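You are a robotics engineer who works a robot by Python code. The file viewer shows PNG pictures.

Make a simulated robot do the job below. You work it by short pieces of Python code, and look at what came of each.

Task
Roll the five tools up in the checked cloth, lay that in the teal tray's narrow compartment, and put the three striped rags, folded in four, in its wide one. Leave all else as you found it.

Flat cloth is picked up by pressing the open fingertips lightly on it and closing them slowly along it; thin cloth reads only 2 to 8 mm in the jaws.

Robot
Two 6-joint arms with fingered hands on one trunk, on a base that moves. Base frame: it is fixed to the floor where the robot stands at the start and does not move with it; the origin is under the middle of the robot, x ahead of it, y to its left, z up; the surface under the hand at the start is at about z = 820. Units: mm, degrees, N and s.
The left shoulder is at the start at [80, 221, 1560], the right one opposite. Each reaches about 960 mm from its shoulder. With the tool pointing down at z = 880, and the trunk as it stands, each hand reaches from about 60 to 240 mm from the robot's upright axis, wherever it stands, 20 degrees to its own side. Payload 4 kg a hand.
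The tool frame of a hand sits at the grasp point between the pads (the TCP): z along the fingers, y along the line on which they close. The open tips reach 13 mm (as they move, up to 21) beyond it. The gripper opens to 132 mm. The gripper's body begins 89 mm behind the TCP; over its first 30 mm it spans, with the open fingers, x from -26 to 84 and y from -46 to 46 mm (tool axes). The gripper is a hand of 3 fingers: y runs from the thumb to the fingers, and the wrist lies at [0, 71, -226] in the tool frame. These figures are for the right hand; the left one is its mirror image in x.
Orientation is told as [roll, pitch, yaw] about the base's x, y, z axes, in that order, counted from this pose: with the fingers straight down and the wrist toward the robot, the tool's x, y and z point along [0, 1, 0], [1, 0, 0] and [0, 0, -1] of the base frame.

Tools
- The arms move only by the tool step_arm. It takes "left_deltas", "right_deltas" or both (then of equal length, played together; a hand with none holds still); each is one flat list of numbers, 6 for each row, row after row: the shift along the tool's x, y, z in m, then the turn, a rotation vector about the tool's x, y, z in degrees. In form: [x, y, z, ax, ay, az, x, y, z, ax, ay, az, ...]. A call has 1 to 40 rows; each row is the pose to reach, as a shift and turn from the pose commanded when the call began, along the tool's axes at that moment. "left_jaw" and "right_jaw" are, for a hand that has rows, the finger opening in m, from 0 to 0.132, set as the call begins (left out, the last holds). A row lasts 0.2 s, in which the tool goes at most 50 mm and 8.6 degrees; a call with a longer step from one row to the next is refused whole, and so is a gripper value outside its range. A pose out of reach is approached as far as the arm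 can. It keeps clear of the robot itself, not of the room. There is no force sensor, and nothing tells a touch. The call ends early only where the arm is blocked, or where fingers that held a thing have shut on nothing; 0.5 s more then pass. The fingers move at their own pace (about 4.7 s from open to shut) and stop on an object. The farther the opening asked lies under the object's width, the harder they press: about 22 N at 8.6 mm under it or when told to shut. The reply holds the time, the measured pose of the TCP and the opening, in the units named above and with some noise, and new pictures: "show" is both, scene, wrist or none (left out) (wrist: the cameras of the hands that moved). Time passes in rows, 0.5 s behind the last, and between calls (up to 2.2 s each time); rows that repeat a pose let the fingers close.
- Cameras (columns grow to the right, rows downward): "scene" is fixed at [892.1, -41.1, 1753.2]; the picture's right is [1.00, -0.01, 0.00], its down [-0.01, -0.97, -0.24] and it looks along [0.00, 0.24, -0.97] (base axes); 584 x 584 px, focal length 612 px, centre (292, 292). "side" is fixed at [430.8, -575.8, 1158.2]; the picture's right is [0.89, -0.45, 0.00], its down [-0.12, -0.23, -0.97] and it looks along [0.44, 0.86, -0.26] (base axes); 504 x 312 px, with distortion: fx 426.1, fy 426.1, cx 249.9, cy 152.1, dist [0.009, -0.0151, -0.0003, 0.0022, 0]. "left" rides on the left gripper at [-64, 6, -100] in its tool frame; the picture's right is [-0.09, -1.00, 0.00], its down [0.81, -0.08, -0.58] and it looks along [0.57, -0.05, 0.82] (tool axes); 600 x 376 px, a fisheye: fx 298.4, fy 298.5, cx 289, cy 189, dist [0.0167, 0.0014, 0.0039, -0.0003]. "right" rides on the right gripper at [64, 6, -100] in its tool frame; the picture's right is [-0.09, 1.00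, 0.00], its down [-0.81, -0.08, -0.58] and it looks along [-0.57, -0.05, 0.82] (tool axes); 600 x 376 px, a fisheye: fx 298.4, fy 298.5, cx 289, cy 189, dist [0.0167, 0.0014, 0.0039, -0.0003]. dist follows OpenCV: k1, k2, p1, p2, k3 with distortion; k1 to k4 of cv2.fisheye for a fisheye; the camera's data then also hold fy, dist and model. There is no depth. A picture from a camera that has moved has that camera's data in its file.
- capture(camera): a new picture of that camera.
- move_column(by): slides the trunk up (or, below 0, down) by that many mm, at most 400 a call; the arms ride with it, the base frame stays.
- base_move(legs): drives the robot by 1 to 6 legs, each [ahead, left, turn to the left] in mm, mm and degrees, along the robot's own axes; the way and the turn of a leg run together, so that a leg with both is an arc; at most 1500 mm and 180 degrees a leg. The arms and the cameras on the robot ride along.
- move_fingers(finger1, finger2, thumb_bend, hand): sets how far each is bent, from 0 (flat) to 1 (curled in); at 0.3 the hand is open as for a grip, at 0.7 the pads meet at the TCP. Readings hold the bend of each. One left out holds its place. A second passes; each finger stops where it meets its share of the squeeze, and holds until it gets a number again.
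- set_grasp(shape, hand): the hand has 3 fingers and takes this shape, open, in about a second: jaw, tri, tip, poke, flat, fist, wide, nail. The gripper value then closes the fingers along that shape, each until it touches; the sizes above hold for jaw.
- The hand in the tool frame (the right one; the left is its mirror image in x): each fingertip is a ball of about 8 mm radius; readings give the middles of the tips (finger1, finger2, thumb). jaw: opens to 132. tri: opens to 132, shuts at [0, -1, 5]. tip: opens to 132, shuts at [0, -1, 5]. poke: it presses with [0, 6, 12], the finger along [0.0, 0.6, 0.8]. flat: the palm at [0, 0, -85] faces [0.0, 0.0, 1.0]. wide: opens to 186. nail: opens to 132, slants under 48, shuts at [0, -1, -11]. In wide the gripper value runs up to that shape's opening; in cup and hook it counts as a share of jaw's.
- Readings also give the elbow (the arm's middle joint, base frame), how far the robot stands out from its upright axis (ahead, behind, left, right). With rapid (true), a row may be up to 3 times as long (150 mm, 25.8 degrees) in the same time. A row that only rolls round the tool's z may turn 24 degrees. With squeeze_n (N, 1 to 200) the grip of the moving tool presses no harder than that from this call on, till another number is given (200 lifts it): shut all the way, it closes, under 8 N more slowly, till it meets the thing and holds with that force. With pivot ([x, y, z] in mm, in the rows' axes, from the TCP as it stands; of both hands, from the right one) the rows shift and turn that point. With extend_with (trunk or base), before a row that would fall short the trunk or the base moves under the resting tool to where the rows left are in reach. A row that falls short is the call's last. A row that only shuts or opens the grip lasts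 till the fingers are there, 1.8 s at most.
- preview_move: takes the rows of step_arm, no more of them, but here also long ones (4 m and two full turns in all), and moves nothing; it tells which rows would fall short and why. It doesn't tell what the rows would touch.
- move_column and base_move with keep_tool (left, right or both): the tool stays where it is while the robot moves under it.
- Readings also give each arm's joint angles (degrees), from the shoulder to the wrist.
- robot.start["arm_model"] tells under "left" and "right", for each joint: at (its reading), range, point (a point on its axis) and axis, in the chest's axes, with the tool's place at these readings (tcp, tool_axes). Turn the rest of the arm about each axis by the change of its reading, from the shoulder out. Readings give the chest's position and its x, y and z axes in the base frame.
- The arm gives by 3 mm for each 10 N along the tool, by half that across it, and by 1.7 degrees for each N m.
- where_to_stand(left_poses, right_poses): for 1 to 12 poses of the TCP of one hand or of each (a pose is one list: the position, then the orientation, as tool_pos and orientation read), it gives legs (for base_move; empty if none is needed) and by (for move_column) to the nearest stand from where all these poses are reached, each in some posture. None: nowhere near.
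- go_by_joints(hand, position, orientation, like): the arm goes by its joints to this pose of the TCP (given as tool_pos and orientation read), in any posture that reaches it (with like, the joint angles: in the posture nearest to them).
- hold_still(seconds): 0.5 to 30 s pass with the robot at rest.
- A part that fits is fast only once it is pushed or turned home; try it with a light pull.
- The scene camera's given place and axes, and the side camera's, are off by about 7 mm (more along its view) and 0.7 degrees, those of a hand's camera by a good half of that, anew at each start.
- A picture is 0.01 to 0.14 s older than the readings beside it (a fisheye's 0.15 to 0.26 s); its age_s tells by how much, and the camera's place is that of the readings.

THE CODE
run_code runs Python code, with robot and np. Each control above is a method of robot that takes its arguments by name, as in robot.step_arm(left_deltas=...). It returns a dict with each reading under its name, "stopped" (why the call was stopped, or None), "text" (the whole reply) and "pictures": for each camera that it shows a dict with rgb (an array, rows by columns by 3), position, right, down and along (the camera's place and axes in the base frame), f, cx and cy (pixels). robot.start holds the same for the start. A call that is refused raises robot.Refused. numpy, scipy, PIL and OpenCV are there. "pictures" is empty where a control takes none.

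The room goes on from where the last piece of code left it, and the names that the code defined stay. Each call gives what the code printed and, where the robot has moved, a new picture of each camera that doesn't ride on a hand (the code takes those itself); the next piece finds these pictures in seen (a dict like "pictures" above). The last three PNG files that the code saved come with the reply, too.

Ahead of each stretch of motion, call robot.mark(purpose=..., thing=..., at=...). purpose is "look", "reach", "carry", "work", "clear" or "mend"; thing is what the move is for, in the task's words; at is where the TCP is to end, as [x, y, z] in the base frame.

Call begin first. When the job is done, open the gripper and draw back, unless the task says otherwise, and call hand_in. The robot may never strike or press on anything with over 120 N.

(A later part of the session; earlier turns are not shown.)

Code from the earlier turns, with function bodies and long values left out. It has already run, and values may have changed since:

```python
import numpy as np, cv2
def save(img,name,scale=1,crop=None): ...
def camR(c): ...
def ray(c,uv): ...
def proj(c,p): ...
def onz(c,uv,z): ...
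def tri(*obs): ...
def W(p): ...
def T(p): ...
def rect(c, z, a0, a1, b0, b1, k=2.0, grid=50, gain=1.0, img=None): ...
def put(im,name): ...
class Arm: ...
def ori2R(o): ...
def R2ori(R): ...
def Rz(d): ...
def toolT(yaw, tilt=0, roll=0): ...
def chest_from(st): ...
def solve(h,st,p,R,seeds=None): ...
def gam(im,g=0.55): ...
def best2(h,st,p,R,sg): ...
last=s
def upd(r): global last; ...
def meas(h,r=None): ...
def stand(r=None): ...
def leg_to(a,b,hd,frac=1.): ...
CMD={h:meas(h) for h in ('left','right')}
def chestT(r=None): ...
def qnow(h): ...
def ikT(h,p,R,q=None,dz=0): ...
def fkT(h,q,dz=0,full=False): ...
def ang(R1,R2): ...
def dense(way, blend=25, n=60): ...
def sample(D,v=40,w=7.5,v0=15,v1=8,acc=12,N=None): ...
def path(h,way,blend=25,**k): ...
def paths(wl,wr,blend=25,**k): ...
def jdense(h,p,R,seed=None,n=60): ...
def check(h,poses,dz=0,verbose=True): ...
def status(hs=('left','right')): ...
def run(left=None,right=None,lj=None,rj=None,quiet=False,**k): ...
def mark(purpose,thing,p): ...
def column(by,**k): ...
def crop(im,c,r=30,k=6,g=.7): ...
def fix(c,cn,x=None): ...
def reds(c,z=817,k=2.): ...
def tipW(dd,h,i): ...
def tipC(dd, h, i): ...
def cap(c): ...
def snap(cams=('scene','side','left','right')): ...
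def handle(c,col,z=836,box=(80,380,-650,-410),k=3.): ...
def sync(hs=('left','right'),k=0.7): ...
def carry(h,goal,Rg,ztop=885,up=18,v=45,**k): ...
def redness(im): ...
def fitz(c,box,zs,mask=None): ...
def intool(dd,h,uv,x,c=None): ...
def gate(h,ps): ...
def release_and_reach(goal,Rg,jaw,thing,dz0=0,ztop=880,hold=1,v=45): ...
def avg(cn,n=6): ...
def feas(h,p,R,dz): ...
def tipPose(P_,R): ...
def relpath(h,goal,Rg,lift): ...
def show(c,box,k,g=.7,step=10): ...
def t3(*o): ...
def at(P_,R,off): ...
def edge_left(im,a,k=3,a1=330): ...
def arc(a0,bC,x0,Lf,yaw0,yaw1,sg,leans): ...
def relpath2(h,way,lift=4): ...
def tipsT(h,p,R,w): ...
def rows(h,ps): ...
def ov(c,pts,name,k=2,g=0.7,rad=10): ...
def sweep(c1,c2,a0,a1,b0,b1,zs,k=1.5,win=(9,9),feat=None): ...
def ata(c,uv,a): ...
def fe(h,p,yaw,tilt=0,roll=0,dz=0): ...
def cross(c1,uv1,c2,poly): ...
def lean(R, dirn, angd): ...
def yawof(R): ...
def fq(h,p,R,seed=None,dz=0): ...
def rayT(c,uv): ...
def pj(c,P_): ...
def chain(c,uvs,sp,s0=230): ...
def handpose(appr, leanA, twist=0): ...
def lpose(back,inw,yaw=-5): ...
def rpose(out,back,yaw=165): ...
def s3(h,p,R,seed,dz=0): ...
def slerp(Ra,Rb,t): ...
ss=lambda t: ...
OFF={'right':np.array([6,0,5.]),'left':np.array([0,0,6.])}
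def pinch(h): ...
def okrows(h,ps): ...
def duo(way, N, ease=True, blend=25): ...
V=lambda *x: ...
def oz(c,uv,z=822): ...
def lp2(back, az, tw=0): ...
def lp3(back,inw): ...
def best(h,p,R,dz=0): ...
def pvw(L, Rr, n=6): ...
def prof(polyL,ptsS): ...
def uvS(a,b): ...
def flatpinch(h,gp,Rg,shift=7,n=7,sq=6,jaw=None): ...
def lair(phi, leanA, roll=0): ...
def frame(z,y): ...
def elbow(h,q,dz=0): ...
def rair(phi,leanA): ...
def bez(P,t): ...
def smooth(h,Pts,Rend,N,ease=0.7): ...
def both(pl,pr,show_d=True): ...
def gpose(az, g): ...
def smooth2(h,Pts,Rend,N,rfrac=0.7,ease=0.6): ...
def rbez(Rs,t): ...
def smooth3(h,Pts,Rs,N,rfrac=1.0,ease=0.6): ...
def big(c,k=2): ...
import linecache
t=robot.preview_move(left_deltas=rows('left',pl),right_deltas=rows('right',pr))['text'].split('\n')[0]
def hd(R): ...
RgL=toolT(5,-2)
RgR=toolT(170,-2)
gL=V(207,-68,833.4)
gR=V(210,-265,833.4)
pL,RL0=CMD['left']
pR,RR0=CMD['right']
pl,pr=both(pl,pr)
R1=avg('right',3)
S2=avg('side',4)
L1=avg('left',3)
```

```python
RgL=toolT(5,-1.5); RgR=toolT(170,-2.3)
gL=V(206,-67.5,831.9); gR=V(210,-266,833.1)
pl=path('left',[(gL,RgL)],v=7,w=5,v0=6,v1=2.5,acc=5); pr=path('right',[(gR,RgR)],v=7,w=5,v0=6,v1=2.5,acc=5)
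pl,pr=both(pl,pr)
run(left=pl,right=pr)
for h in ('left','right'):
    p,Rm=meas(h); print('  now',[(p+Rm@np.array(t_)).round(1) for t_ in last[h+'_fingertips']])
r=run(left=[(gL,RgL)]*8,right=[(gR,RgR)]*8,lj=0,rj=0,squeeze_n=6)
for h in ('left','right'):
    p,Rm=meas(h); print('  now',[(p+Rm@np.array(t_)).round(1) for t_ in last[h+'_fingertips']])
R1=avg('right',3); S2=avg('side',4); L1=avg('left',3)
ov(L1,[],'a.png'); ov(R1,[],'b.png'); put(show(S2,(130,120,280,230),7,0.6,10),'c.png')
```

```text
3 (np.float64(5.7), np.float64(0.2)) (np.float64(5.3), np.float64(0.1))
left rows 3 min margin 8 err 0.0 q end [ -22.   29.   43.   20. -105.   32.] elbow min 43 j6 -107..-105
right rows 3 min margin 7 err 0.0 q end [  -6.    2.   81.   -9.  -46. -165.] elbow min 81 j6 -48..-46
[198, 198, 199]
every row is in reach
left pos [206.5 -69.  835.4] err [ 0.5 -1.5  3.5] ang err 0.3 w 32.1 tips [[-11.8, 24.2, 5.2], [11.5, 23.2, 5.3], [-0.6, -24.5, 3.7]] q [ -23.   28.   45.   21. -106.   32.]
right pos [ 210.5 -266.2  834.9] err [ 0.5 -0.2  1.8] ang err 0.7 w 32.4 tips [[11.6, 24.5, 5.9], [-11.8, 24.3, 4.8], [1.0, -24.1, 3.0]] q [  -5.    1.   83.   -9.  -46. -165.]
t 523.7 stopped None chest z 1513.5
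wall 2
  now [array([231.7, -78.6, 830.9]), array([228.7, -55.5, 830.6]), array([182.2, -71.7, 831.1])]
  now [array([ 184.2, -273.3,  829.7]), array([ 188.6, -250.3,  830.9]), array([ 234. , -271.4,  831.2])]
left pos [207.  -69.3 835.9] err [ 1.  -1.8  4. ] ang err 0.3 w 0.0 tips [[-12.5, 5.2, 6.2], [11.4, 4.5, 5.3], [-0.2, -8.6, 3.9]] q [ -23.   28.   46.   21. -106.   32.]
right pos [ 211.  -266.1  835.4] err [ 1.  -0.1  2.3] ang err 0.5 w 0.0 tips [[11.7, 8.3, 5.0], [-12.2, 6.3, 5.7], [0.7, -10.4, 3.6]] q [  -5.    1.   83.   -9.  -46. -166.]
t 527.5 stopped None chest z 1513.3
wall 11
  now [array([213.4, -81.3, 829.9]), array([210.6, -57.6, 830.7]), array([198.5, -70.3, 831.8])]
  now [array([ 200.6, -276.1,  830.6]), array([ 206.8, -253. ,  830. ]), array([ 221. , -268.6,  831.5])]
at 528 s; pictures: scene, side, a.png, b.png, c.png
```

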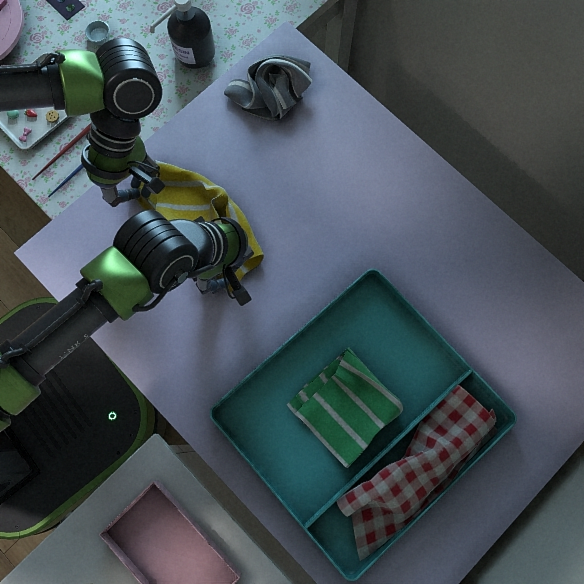

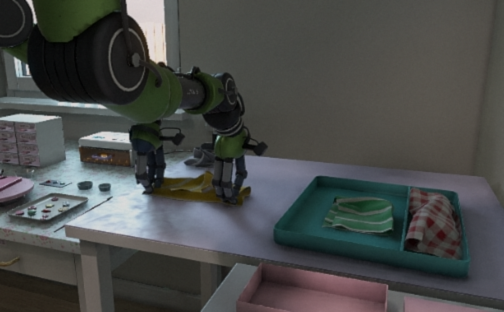

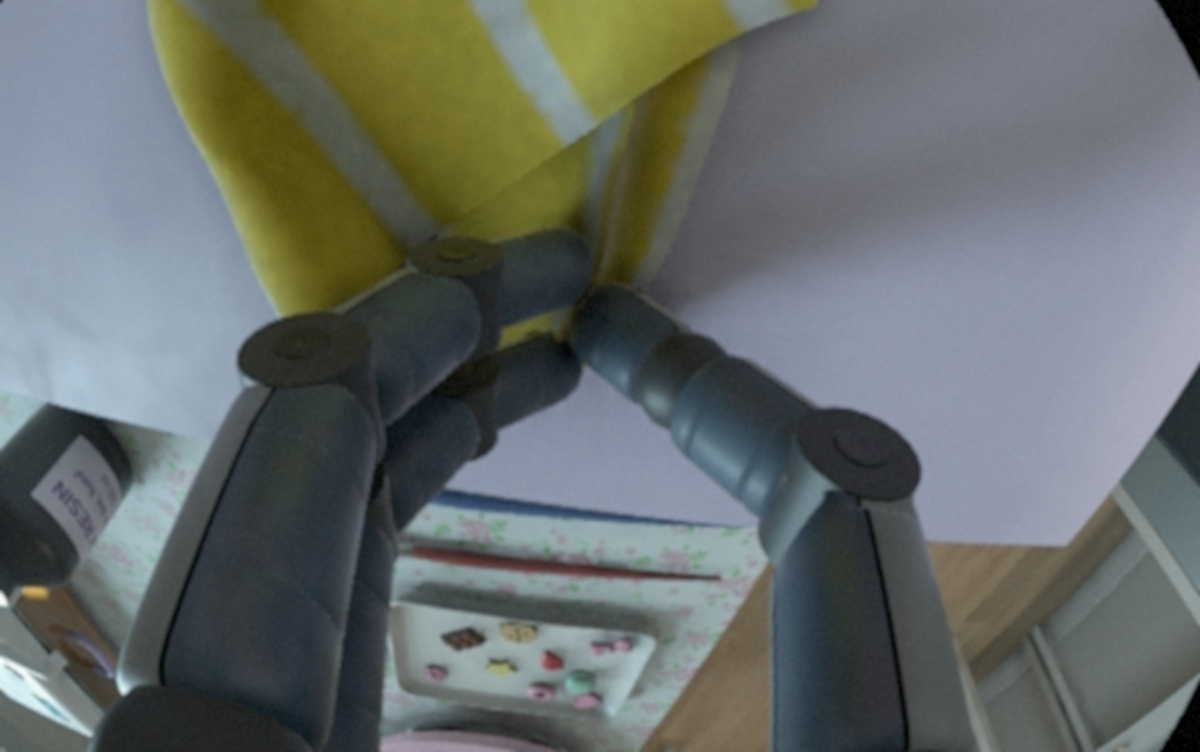

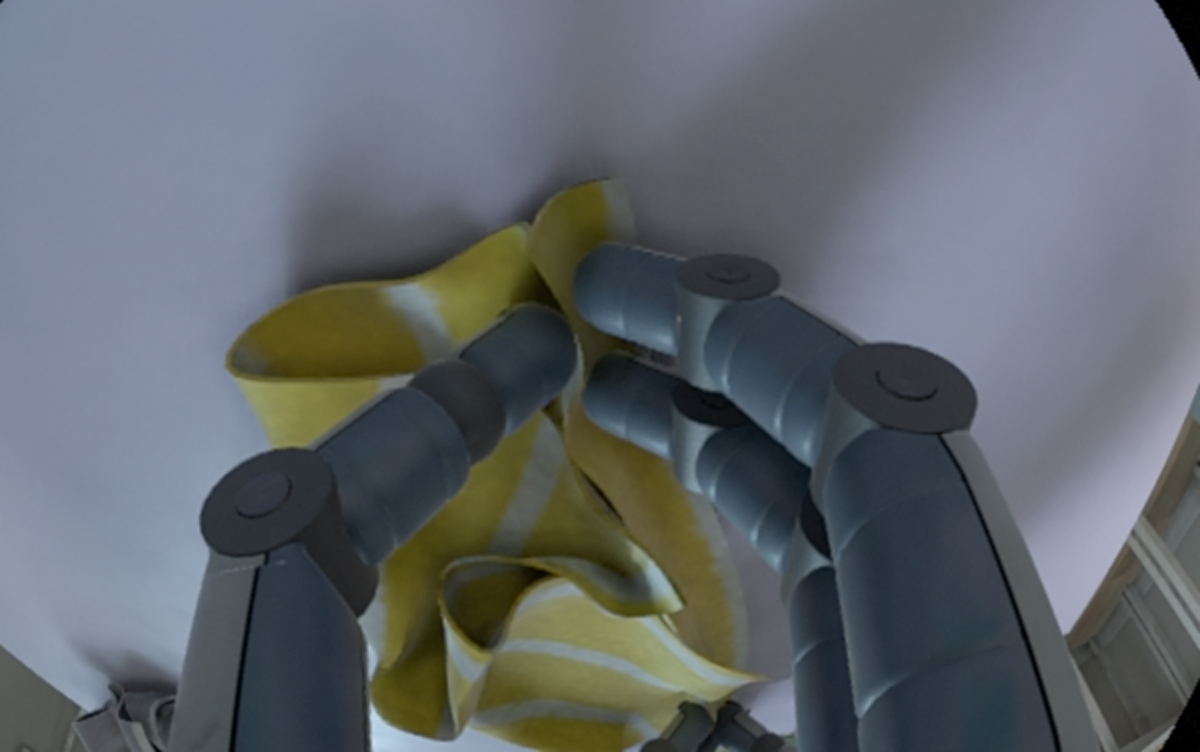

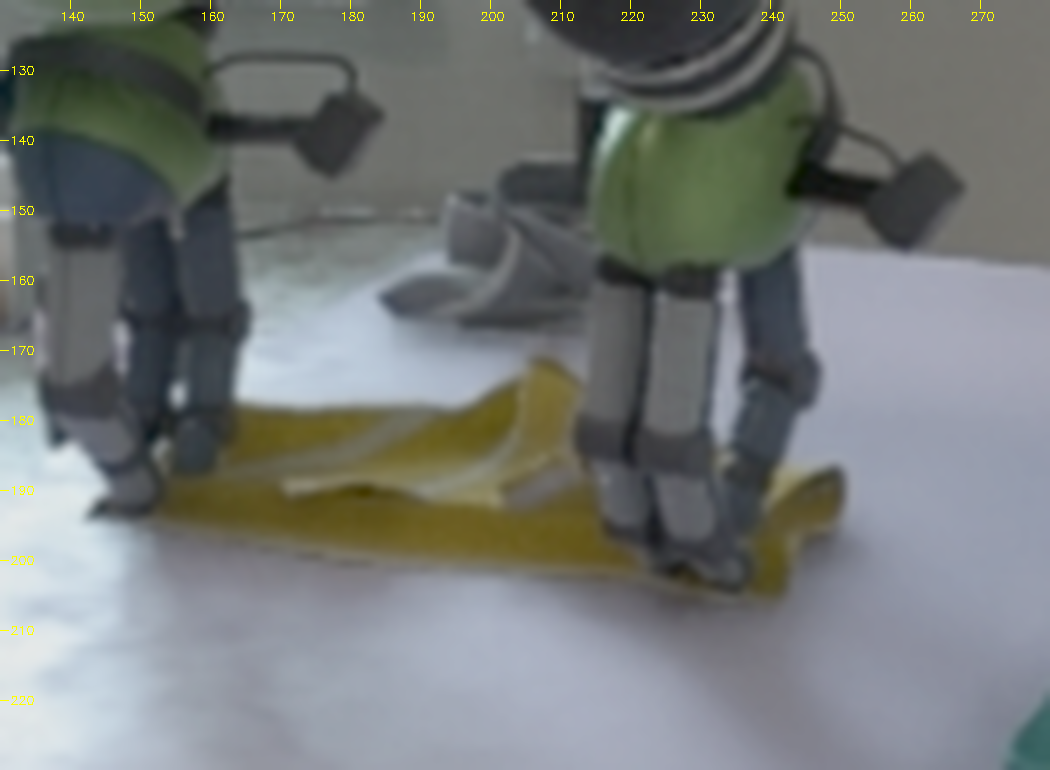

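```python
OFF['left']=V(0,-1,5); OFF['right']=V(0,-1,5)
pL,RL0=CMD['left']; pR,RR0=CMD['right']
pre_l=[(pL+V(0,0,z_),RL0) for z_ in (2.5,5)]; pre_r=[(pR+V(0,0,z_),RR0) for z_ in (2,4)]
sv=dict(CMD); CMD['left']=pre_l[-1]; CMD['right']=pre_r[-1]
RL1=lean(toolT(12),155,26); RR1=toolT(167,0,6)
way=[(V(214,-266,870),toolT(169,-1,2),V(212,-66,870),lean(toolT(8),165,12)),(V(215,-266,985),RR1,V(215,-65,985),RL1)]
pl,pr=duo(way,11,blend=25)
CMD.update(sv)
pl,pr=both(pre_l+pl,pre_r+pr)
mark('mend','yellow striped rag',V(215,-266,1050))
r=run(left=pl,right=pr,lj=0,rj=0,squeeze_n=10)
column(62)
for h in ('left','right'): CMD[h]=(CMD[h][0]+V(0,0,62),CMD[h][1])
status()
R1=avg('right',3); S2=avg('side',4); L1=avg('left',3)
ov(L1,[],'a.png'); ov(R1,[],'b.png'); put(show(S2,(110,40,280,230),5,0.6,10),'c.png')
```

```text
(np.float64(18.1), np.float64(3.6)) (np.float64(18.1), np.float64(0.9))
left rows 11 min margin 2 err 0.0 q end [ -21.    8.  100.   25. -113.   41.] elbow min 50 j6 -113..-107
right rows 11 min margin 5 err 0.0 q end [  -3.    0.  109.   -3.  -69. -167.] elbow min 84 j6 -69..-48
13 (np.float64(18.1), np.float64(3.6)) (np.float64(18.1), np.float64(0.9))
left rows 13 min margin 2 err 0.0 q end [ -21.    8.  100.   25. -113.   41.] elbow min 43 j6 -113..-105
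right rows 13 min margin 5 err 0.0 q end [  -3.    0.  109.   -3.  -69. -167.] elbow min 82 j6 -69..-47
[199, 199, 199, 199, 200, 200, 200, 200, 201, 201, 201, 201, 201]
every row is in reach
left pos [214.6 -64.5 990.4] err [ 0.7 -0.6  0.6] ang err 0.2 w 0.0 tips [[-12.5, 5.2, 6.2], [11.4, 4.5, 5.3], [-0.2, -6.5, 4.4]] q [ -21.    8.  101.   25. -114.   42.]
right pos [ 213.8 -267.1  990. ] err [-0.1 -0.8  0. ] ang err 0.3 w 0.0 tips [[11.9, 4.9, 5.0], [-12.3, 6.1, 5.1], [-0.2, -7.5, 4.0]] q [  -3.   -0.  110.   -2.  -69. -168.]
t 530.6 stopped None chest z 1513.3
wall 10
left pos [ 214.1  -64.4 1051.9] err [ 0.2 -0.6  0.1] ang err 0.2 w 0.0 tips [[-12.5, 5.2, 6.2], [11.4, 4.5, 5.3], [-0.2, -6.5, 4.4]] q [ -21.    8.  101.   25. -114.   42.]
right pos [ 213.3 -267.1 1050.8] err [-0.6 -0.8 -1.2] ang err 0.3 w 0.0 tips [[11.9, 4.9, 5.0], [-12.3, 6.1, 5.1], [-0.2, -7.5, 4.0]] q [  -3.   -1.  110.   -2.  -68. -167.]
t 532.0 stopped None chest z 1575.5
at 534 s; pictures: scene, side, a.png, b.png, c.png
```

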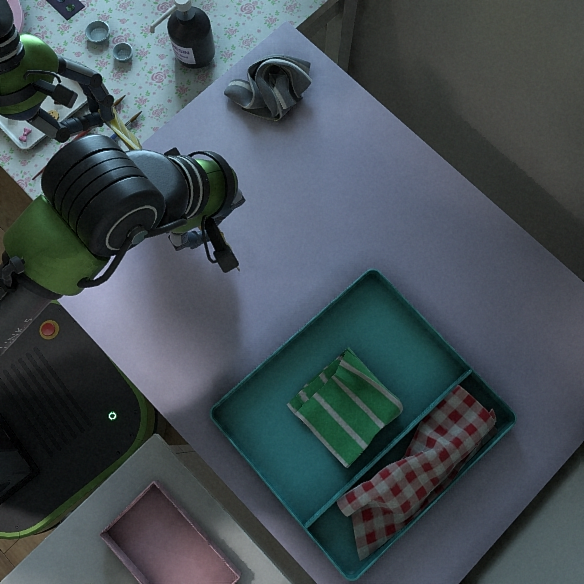

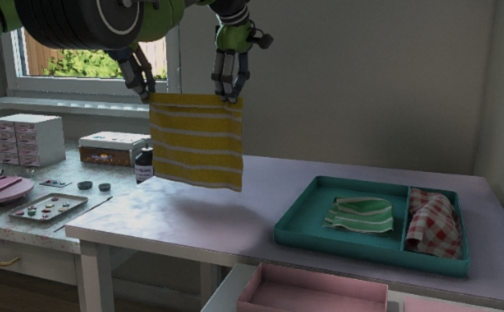

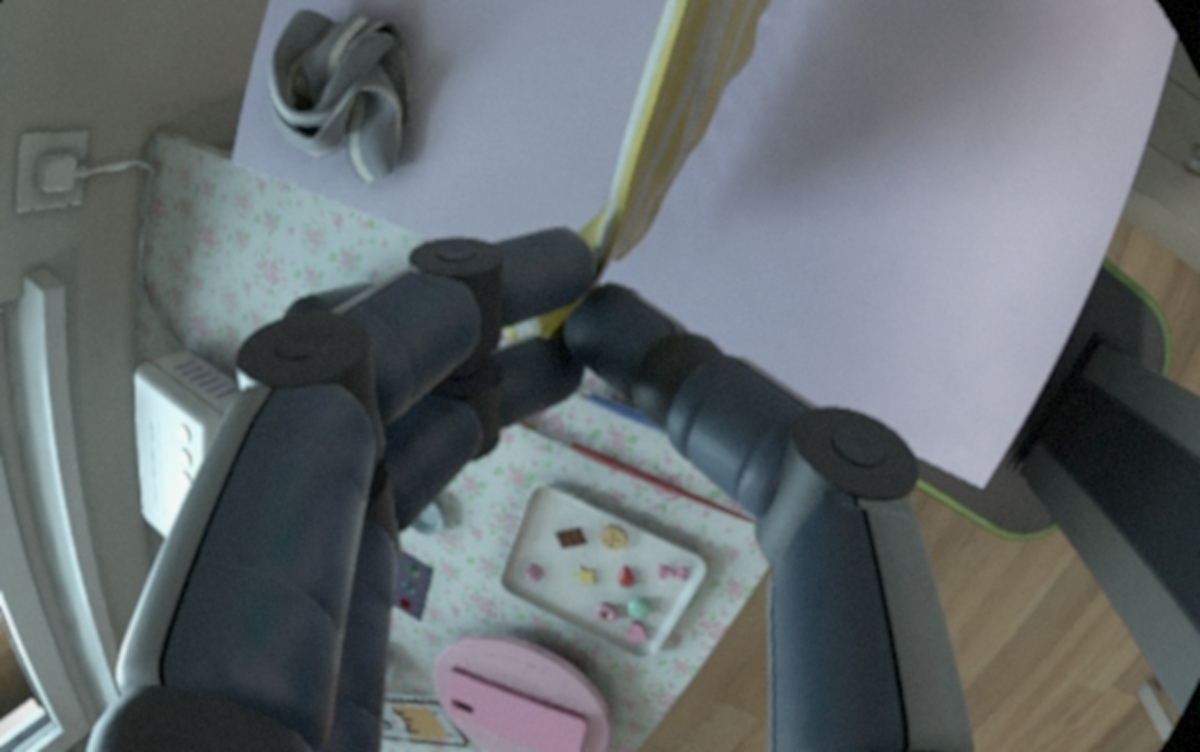

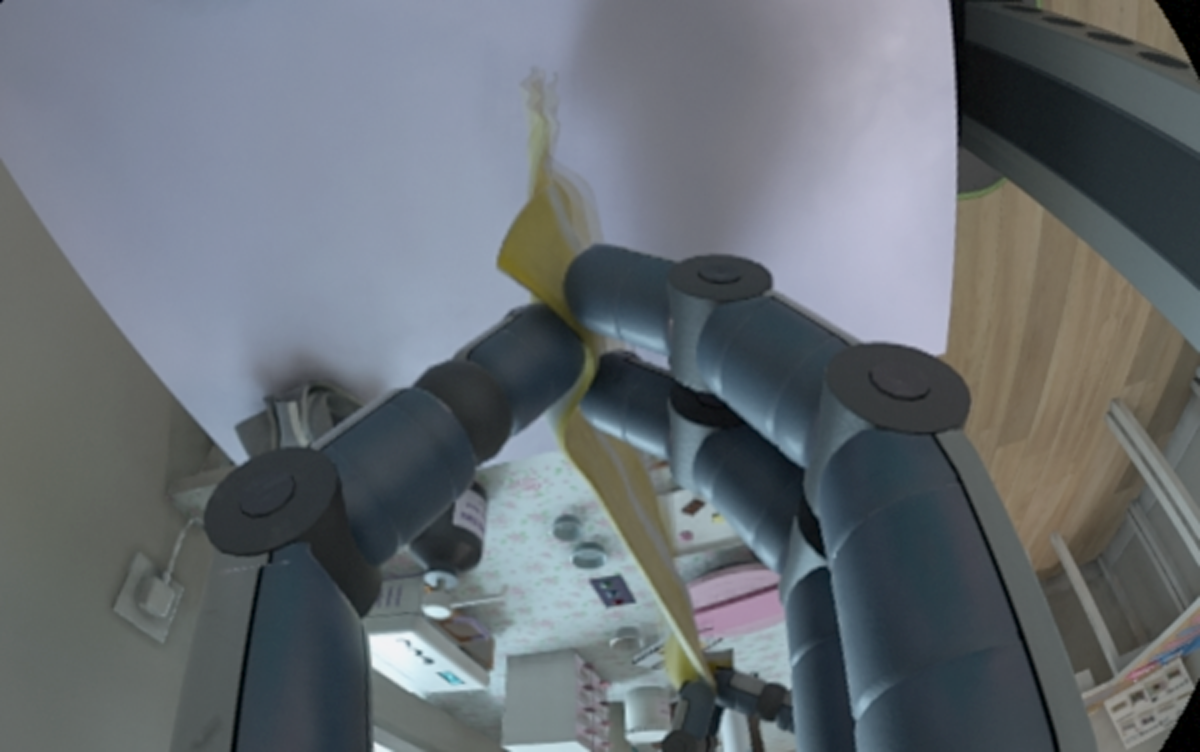

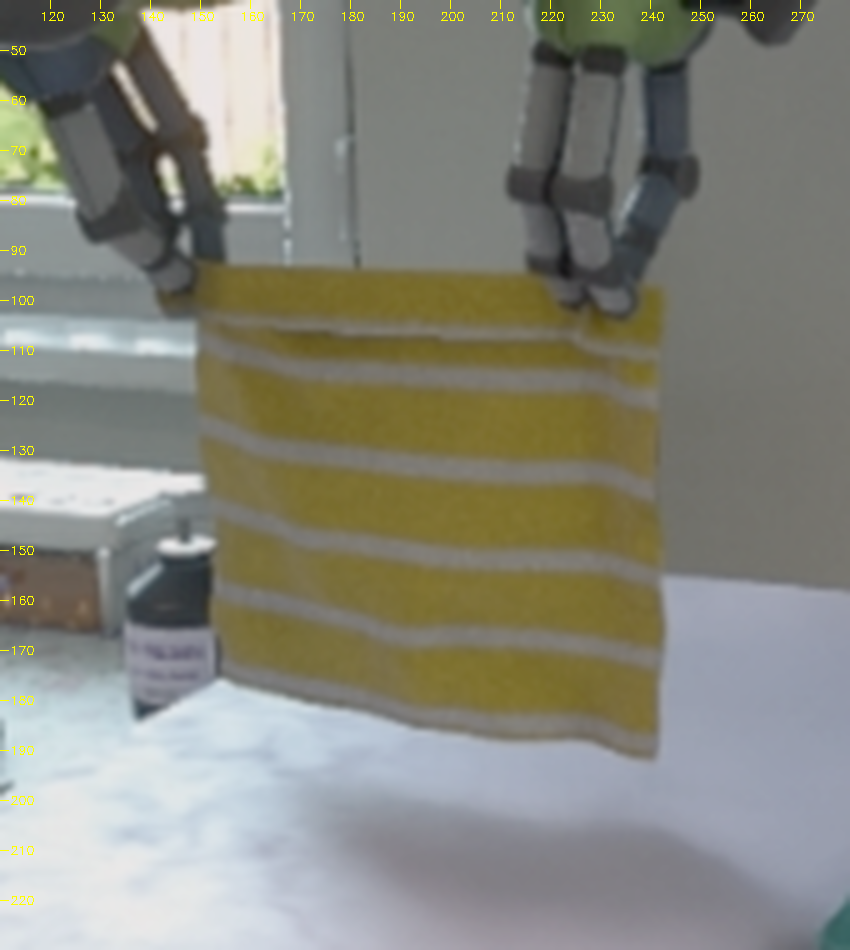

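```python
print('apex',ata(S2,(200,94),214),'hem',ata(S2,(200,107),210),'low',ata(S2,(200,187),214),ata(S2,(241,192),214),ata(S2,(154,175),214))
RLe=lean(toolT(20),140,27); RRe=toolT(165,0,10)
RLf=lean(toolT(8),165,30); RRf=toolT(167,0,4)
way=[(V(60,-267,1058),RRe,V(60,-65,1058),slerp(CMD['left'][1],RLe,0.7)),(V(-48,-267,1056),RRe,V(-48,-65,1056),RLe),(V(-54,-267,1003),RRe,V(-54,-65,1003),RLe)]
pl,pr=duo(way,20,blend=30)
t=robot.preview_move(left_deltas=rows('left',pl),right_deltas=rows('right',pr))['text'].split('\n')[0]; print(t)
print(np.array([p for p,R in pr]).round(0))
```

```text
apex [ 214. -197. 1054.] hem [ 210. -198. 1027.] low [ 214. -190.  848.] [ 214. -287.  848.] [214. -74. 864.]
(np.float64(19.9), np.float64(1.0)) (np.float64(20.0), np.float64(0.6))
left rows 20 min margin 2 err 0.0 q end [-45. -29. 124.  33. -86.  62.] elbow min 101 j6 -113..-86
right rows 20 min margin 0 err 33.9 q end [  10.  -44.  132.   10.  -48. -172.] elbow min 110 j6 -69..-48
Traceback (most recent call last):
  File "code270", line 5, in <module>
    pl,pr=duo(way,20,blend=30)
          ~~~^^^^^^^^^^^^^^^^^
  File "code135", line 12, in duo
    print(okrows('left',pl),okrows('right',pr)); gate('left',pl); gate('right',pr)
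                                                                  ~~~~^^^^^^^^^^^^
  File "code29", line 3, in gate
    m,e=check(h,ps); assert e<1 and m>0.3,('path not in reach',m,e)
                            ^^^^^^^^^^^^^
AssertionError: ('path not in reach', np.float64(0.0), np.float64(33.944883343123784))
at 534 s; pictures: none, as the robot has not moved
```

```python
RRe=toolT(150,0,10)
print([s3('right',(-54,-267,z),toolT(y,0,10),[0,-30,130,0,-50,-160]) for y in (145,150,155) for z in (1056,990)])
way=[(V(60,-267,1050),toolT(158,0,8),V(60,-65,1050),slerp(CMD['left'][1],RLe,0.7)),(V(-46,-267,1044),RRe,V(-46,-65,1044),RLe),(V(-52,-267,986),RRe,V(-52,-65,986),RLe)]
pl,pr=duo(way,20,blend=30)
t=robot.preview_move(left_deltas=rows('left',pl),right_deltas=rows('right',pr))['text'].split('\n')[0]; print(t)
print(np.array([p for p,R in pr]).round(0)[10:])
if t.startswith('every'):
    mark('mend','yellow striped rag',V(-52,-267,990))
    r=run(left=pl,right=pr)
    R1=avg('right',2); S2=avg('side',3); L1=avg('left',2)
    ov(L1,[],'a.png'); ov(R1,[],'b.png'); put(show(S2,(0,60,260,312),3.5,0.6,20),'c.png')
```

```text
['141/-18/-58/-136', '129/-21/-48/-132', '141/-12/-55/-147', '129/-14/-45/-144', '141/-5/-54/-157', '129/-6/-44/-156']
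(np.float64(20.1), np.float64(1.0)) (np.float64(20.1), np.float64(1.5))
left rows 20 min margin 2 err 0.0 q end [-45. -28. 121.  33. -84.  60.] elbow min 101 j6 -113..-84
right rows 20 min margin 6 err 0.0 q end [  -1.  -45.  129.  -14.  -46. -144.] elbow min 110 j6 -69..-46
every row is in reach
[[  39. -267. 1054.]
 [  19. -267. 1053.]
 [  -1. -267. 1052.]
 [ -19. -267. 1050.]
 [ -36. -267. 1046.]
 [ -46. -267. 1034.]
 [ -50. -267. 1021.]
 [ -51. -267. 1008.]
 [ -53. -267.  998.]
 [ -53. -267.  991.]]
left pos [-53.4 -64.4 991.9] err [-0.6 -1.3  1.2] ang err 0.1 w 0.0 tips [[-12.5, 5.2, 6.2], [11.4, 4.5, 5.3], [-0.2, -6.5, 4.4]] q [-46. -28. 122.  33. -83.  62.]
right pos [ -54.7 -267.4  990.9] err [-1.4 -0.1 -0. ] ang err 0.2 w 0.0 tips [[11.9, 4.9, 5.0], [-11.1, 6.5, 6.2], [-0.2, -7.5, 4.0]] q [  -0.  -45.  130.  -13.  -45. -145.]
t 538.6 stopped None chest z 1575.2
wall 12
at 539 s; pictures: scene, side, a.png, b.png, c.png
```

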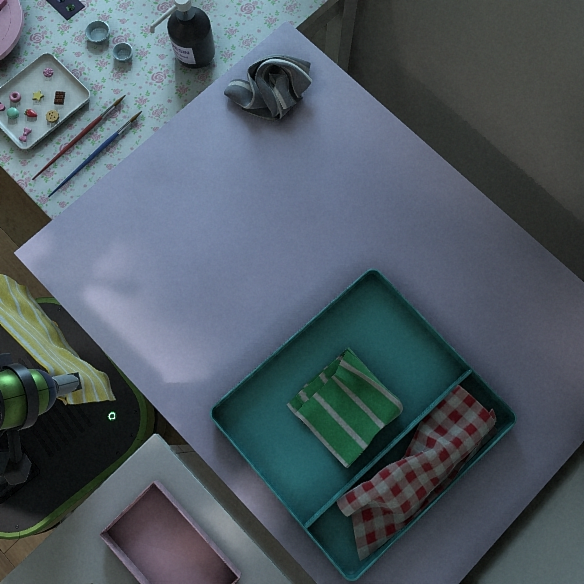

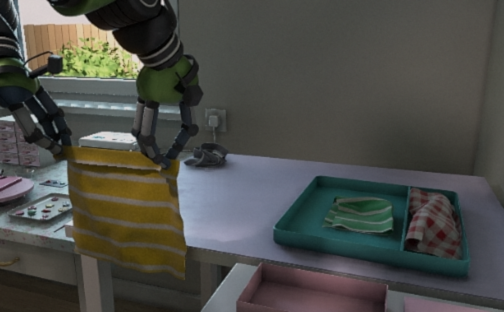

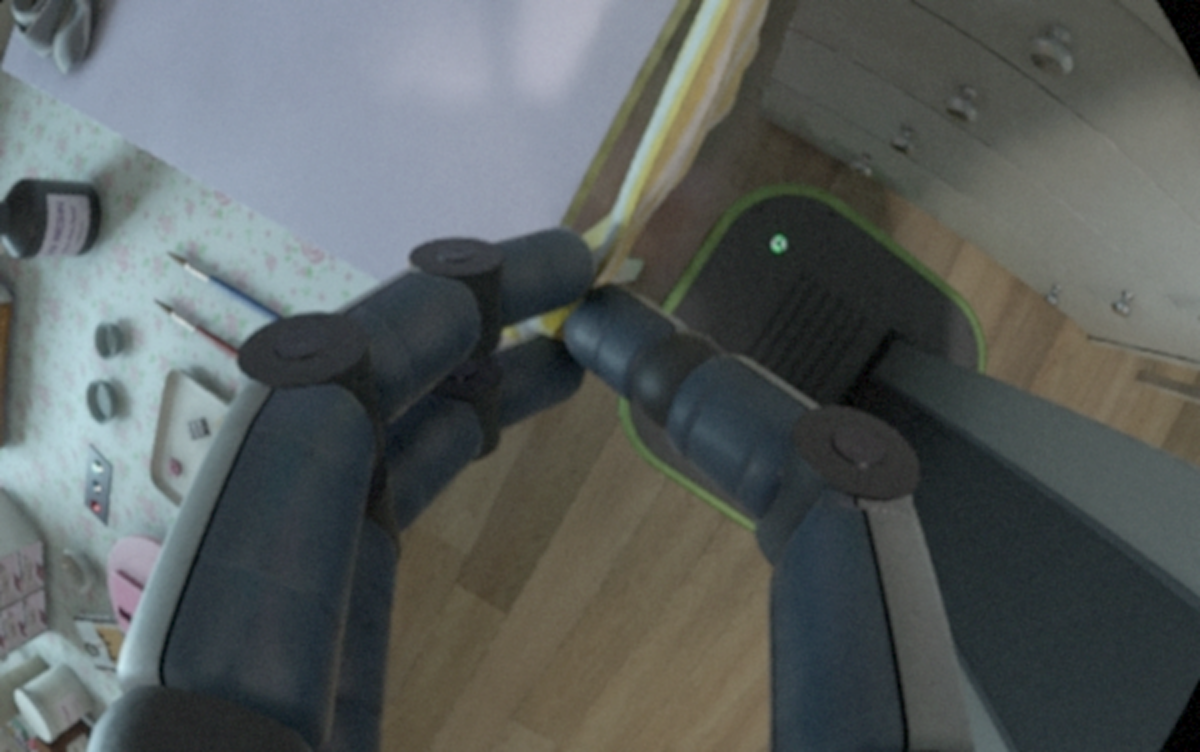

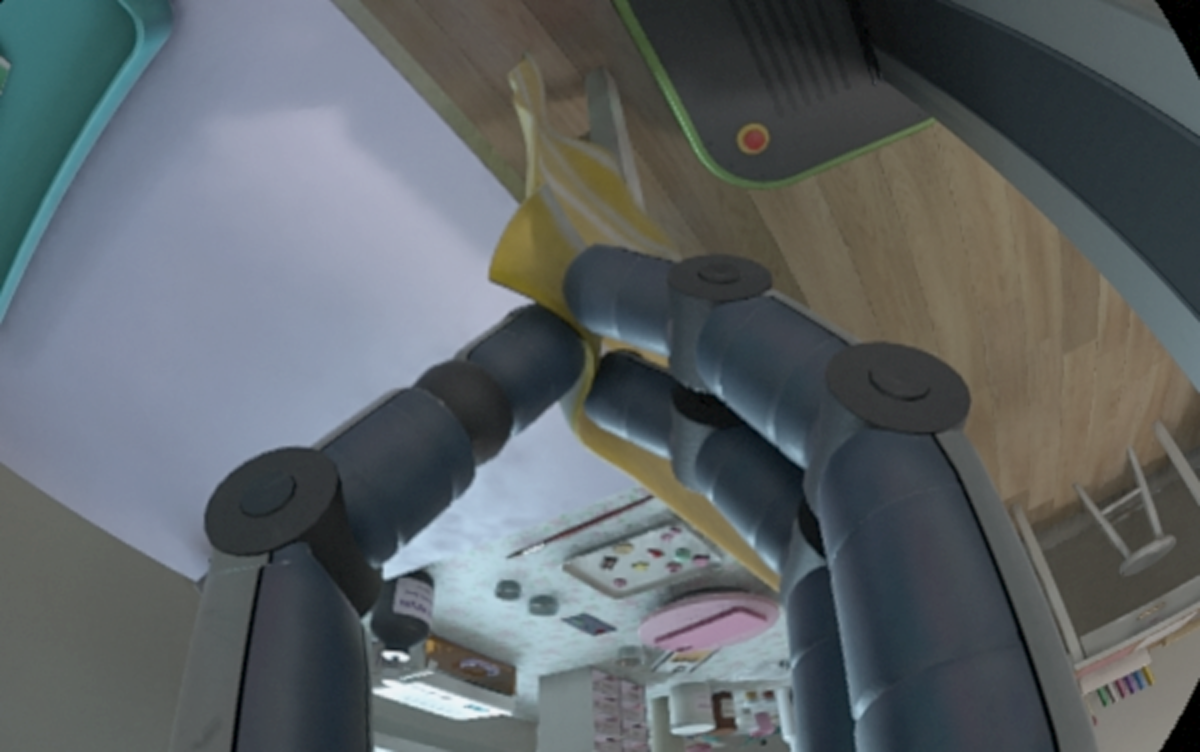

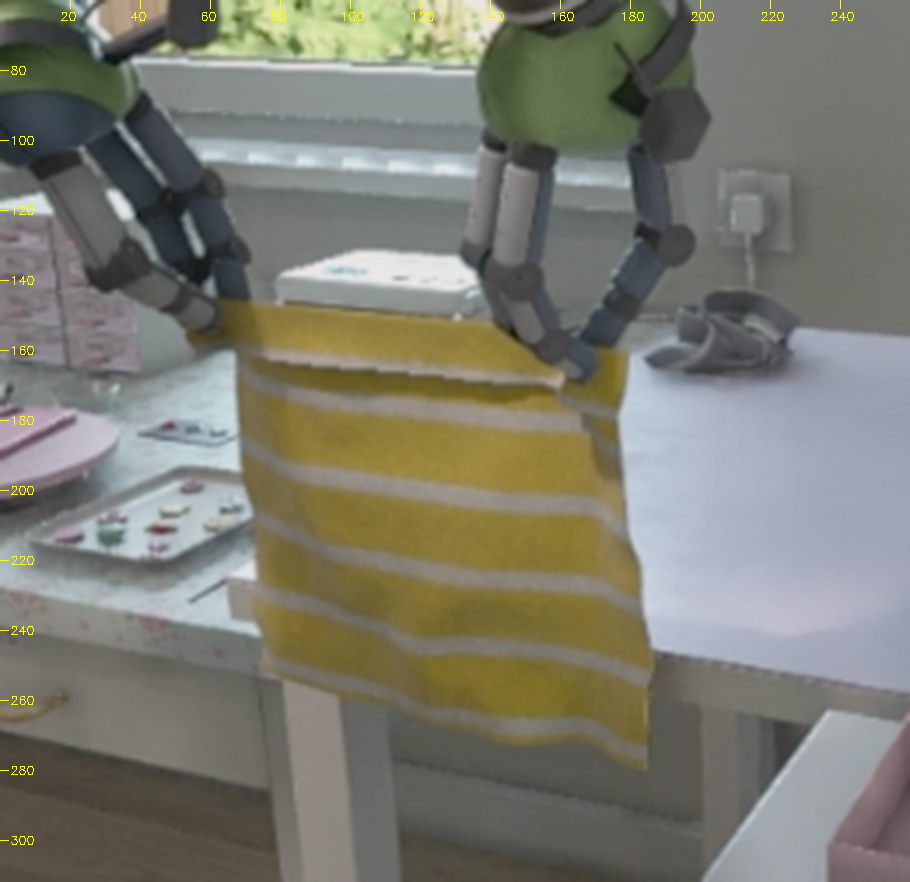

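```python
RLf=lean(toolT(6),168,28); RRf=toolT(168,0,3)
way=[(V(60,-267,984),toolT(158,0,8),V(60,-65,984),slerp(RLe,RLf,0.3)),(V(195,-267,945),toolT(165,0,5),V(195,-65,945),slerp(RLe,RLf,0.7)),(V(320,-267,910),RRf,V(320,-65,910),RLf)]
pl,pr=duo(way,22,blend=25)
t=robot.preview_move(left_deltas=rows('left',pl),right_deltas=rows('right',pr))['text'].split('\n')[0]; print(t)
if t.startswith('every'):
    mark('work','yellow striped rag',V(320,-267,915))
    r=run(left=pl,right=pr)
    L1=avg('left',2); R1=avg('right',2); S2=avg('side',3); S1=avg('scene',3)
    ov(L1,[],'a.png'); ov(R1,[],'b.png'); put(show(S2,(100,90,300,240),5,0.6,20),'c.png')
```

```text
(np.float64(22.5), np.float64(1.4)) (np.float64(22.5), np.float64(1.4))
left rows 22 min margin 16 err 0.0 q end [-19.  26.  52.  14. -86.  25.] elbow min 52 j6 -99..-85
right rows 22 min margin 8 err 0.0 q end [  -4.   18.   63.   -8.  -41. -164.] elbow min 63 j6 -55..-41
every row is in reach
left pos [319.1 -65.5 915.3] err [ 0.5 -1.1  0.4] ang err 0.6 w 0.0 tips [[-12.5, 5.2, 6.2], [11.4, 4.5, 5.3], [-0.2, -6.5, 4.4]] q [-20.  24.  56.  14. -87.  26.]
right pos [ 319.5 -267.6  915.1] err [ 0.5 -0.6  0.1] ang err 0.3 w 0.0 tips [[11.9, 4.9, 5.0], [-11.1, 6.5, 6.2], [-0.2, -7.5, 4.0]] q [  -4.   16.   66.   -7.  -42. -164.]
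t 544.2 stopped None chest z 1575.2
wall 14
at 544 s; pictures: scene, side, a.png, b.png, c.png
```

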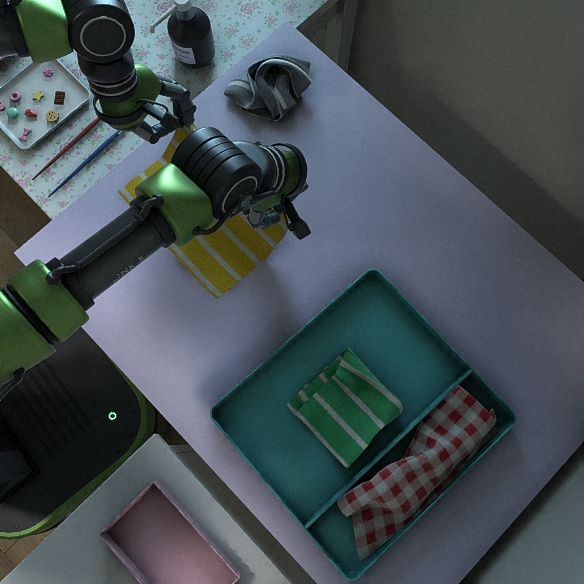

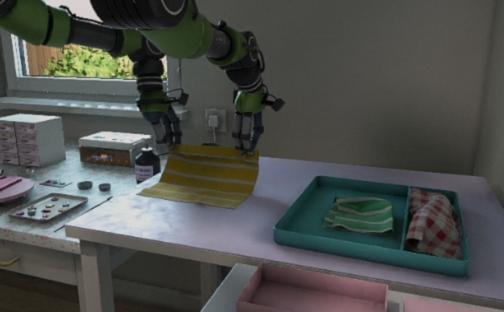

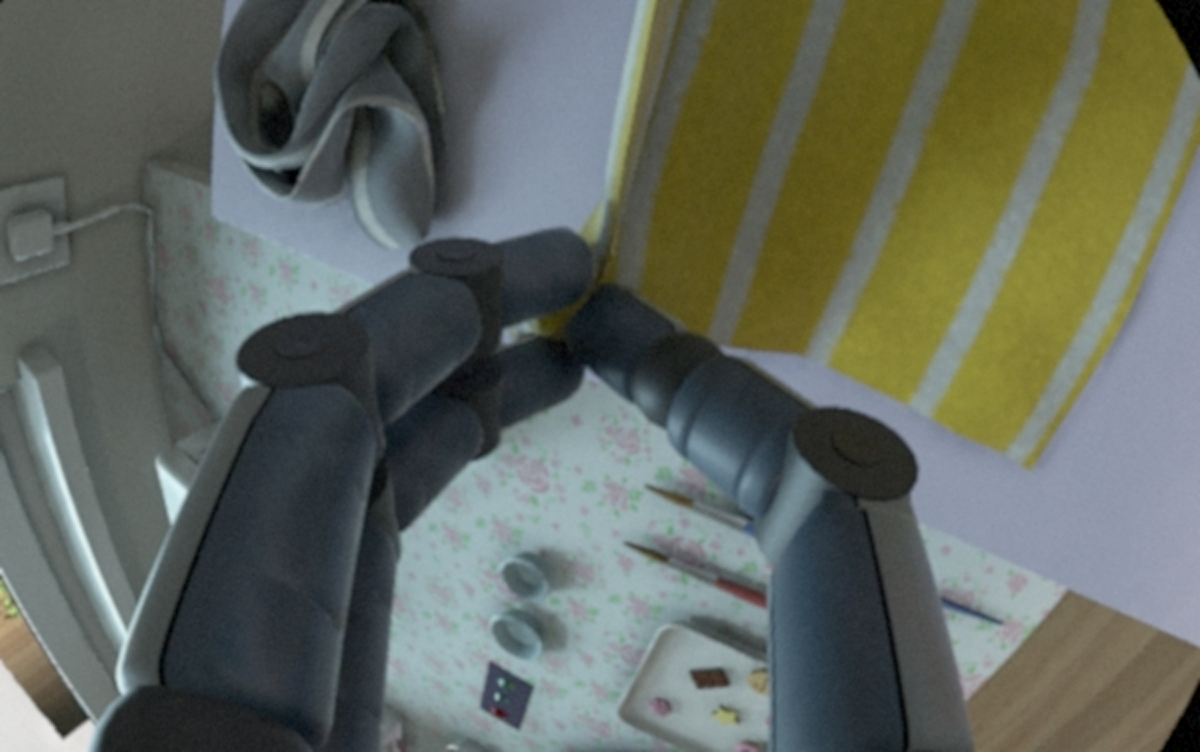

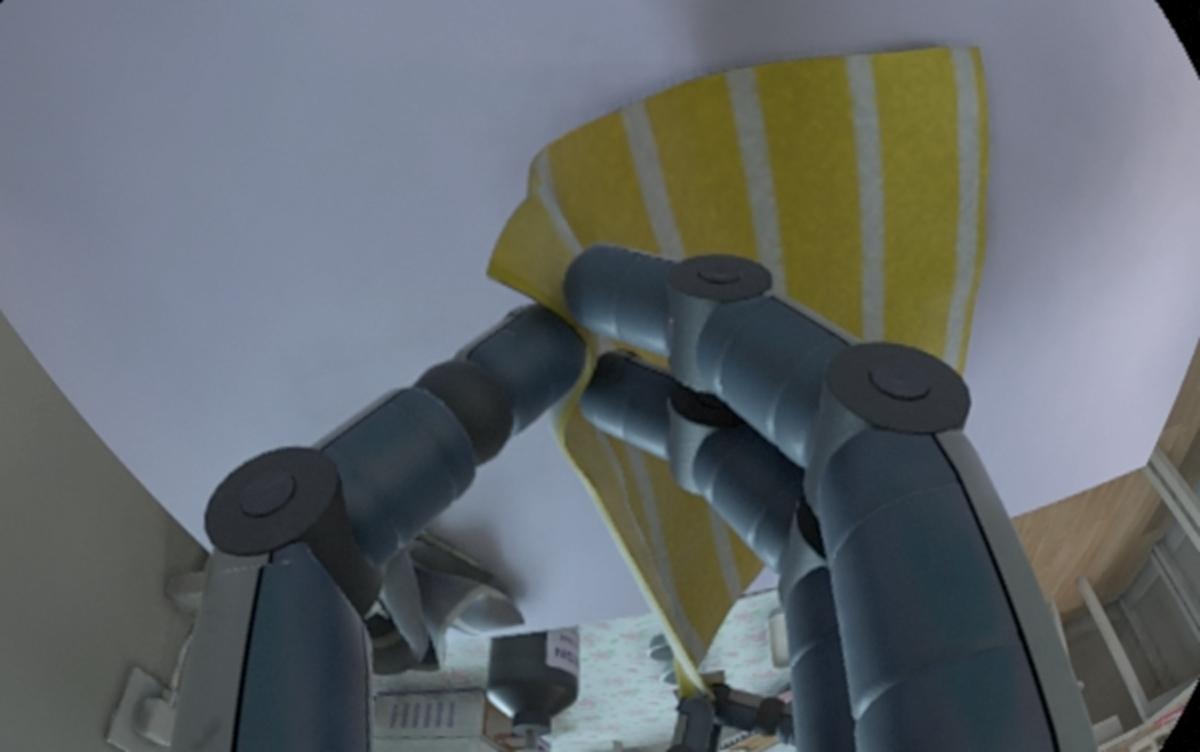

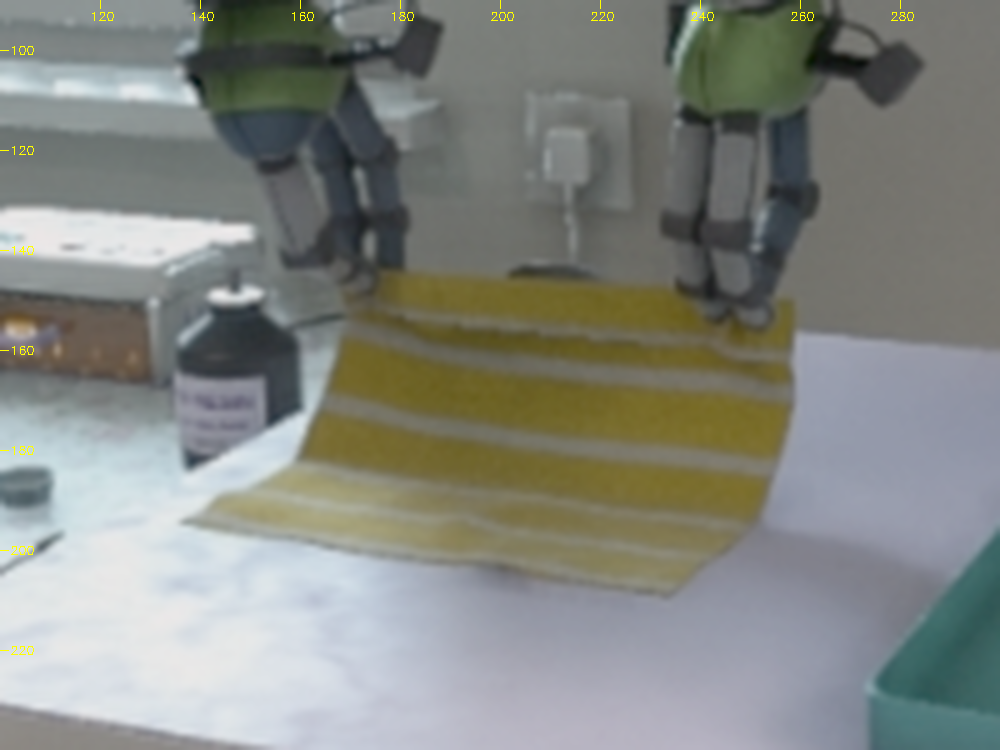

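```python
print('low corners',oz(L1,(515,233),821.5),oz(R1,(489,23),821.5))
for uv in [(508,226),(461,205),(409,178)]: print('L stripe',oz(L1,uv,821.5))
for uv in [(481,26),(429,29),(369,36)]: print('R stripe',oz(R1,uv,821.5))
for dz in (-62,-80,-100,-120):
    print(dz,[s3('left',(292,-68,z),toolT(y,tl),[-20,10,70,10,-90,40],dz) for y,z,tl in ((3,832,-1.5),(10,832,-1.5),(3,850,-5))],[s3('right',(292,-266,833),toolT(y,-2),[0,10,70,0,-50,-160],dz) for y in (170,174,177)])
```

```text
low corners [182.  -42.9 821.5] [ 179.  -283.9  821.5]
L stripe [189.8 -45.3 821.5]
L stripe [228.4 -44.8 821.5]
L stripe [268.9 -47.7 821.5]
R stripe [ 185.7 -282.5  821.5]
R stripe [ 224.4 -285.2  821.5]
R stripe [ 263.5 -287.7  821.5]
-62 ['30/16/-102/25!', '30/20/-100/31!', '30/15/-100/26!'] ['64/-10/-42/-164', '65/-6/-42/-171', '65/-3/-42/-172!']
-80 ['30/16/-104/26!', '30/20/-102/31!', '13/15/-93/24'] ['69/-9/-46/-165', '69/-5/-45/-172', '69/-2/-45/-172!']
-100 ['2/16/-92/22!', '2/20/-89/27!', '32/16/-104/27'] ['73/-9/-49/-166', '73/-5/-49/-172', '73/-2/-49/-172!']
-120 ['12/17/-98/24', '21/20/-101/31', '40/16/-110/29'] ['77/-8/-53/-167', '77/-5/-52/-172!', '77/-2/-52/-172!']
at 544 s; pictures: none, as the robot has not moved
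```

```python
for a_ in (70,90,110,130,150):
    print(a_,[s3('left',(a_,-66,z),toolT(y,tl),[-20,10,70,10,-90,40],0) for y,z,tl in ((4,832,-1.5),(12,832,-1.5),(4,850,-5))],[s3('right',(a_,-265,833),toolT(y,-2),[0,10,70,0,-50,-160],0) for y in (164,168,172)])
```

```text
70 ['60/24/-100/38', '62/28/-98/44', '69/23/-102/41'] ['88/-19/-37/-149', '88/-15/-35/-157', '88/-10/-34/-165']
90 ['56/23/-100/36', '58/27/-97/43', '65/22/-101/39'] ['86/-19/-37/-150', '86/-15/-36/-157', '86/-10/-35/-165']
110 ['51/22/-99/34', '53/26/-97/41', '61/21/-101/37'] ['83/-19/-37/-150', '83/-14/-36/-158', '83/-9/-35/-166']
130 ['46/22/-98/33', '48/25/-96/39', '57/21/-100/35'] ['80/-19/-38/-151', '81/-14/-36/-158', '81/-9/-35/-166']
150 ['39/21/-96/30', '41/25/-94/37', '52/20/-99/34'] ['77/-18/-38/-151', '78/-14/-36/-158', '78/-9/-35/-166']
at 544 s; pictures: none, as the robot has not moved
```

```python
RLg=lean(toolT(5),172,14); RRg=toolT(166,0,1)
way=[(V(235,-266,932),RRf,V(235,-64,932),lean(toolT(6),168,26)),(V(125,-265,926),toolT(166,0,2),V(125,-63,926),lean(toolT(6),168,20)),(V(48,-265,850),RRg,V(48,-63,850),RLg)]
pl,pr=duo(way,18,blend=40)
t=robot.preview_move(left_deltas=rows('left',pl),right_deltas=rows('right',pr))['text'].split('\n')[0]; print(t)
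if t.startswith('every'):
    mark('mend','yellow striped rag',V(48,-265,855))
    r=run(left=pl,right=pr)
    L1=avg('left',2); R1=avg('right',2); S2=avg('side',3); S1=avg('scene',3)
    ov(R1,[],'a.png'); put(rect(S1,823,20,260,-330,-20,3.6,20,1.2),'b.png'); put(show(S2,(60,130,280,250),5,0.6,20),'c.png')
```

```text
(np.float64(21.7), np.float64(1.2)) (np.float64(21.8), np.float64(0.4))
left rows 18 min margin 13 err 0.0 q end [-37.  -3.  81.  21. -94.  44.] elbow min 57 j6 -102..-88
right rows 18 min margin 7 err 0.0 q end [  -7.  -22.   96.  -17.  -36. -153.] elbow min 67 j6 -51..-36
every row is in reach
left pos [ 48.8 -64.4 856.3] err [ 1.1 -1.7  1.2] ang err 0.4 w 0.0 tips [[-12.5, 5.2, 6.2], [11.4, 4.5, 5.3], [-0.2, -6.5, 4.4]] q [-37.  -3.  81.  21. -94.  45.]
right pos [  47.3 -265.3  854.2] err [ 0.3 -0.4 -0.8] ang err 0.1 w 0.0 tips [[11.9, 4.9, 5.0], [-11.1, 6.5, 6.2], [-0.2, -7.5, 4.0]] q [  -7.  -22.   96.  -16.  -35. -154.]
t 548.4 stopped None chest z 1575.2
wall 13
at 548 s; pictures: scene, side, a.png, b.png, c.png
```

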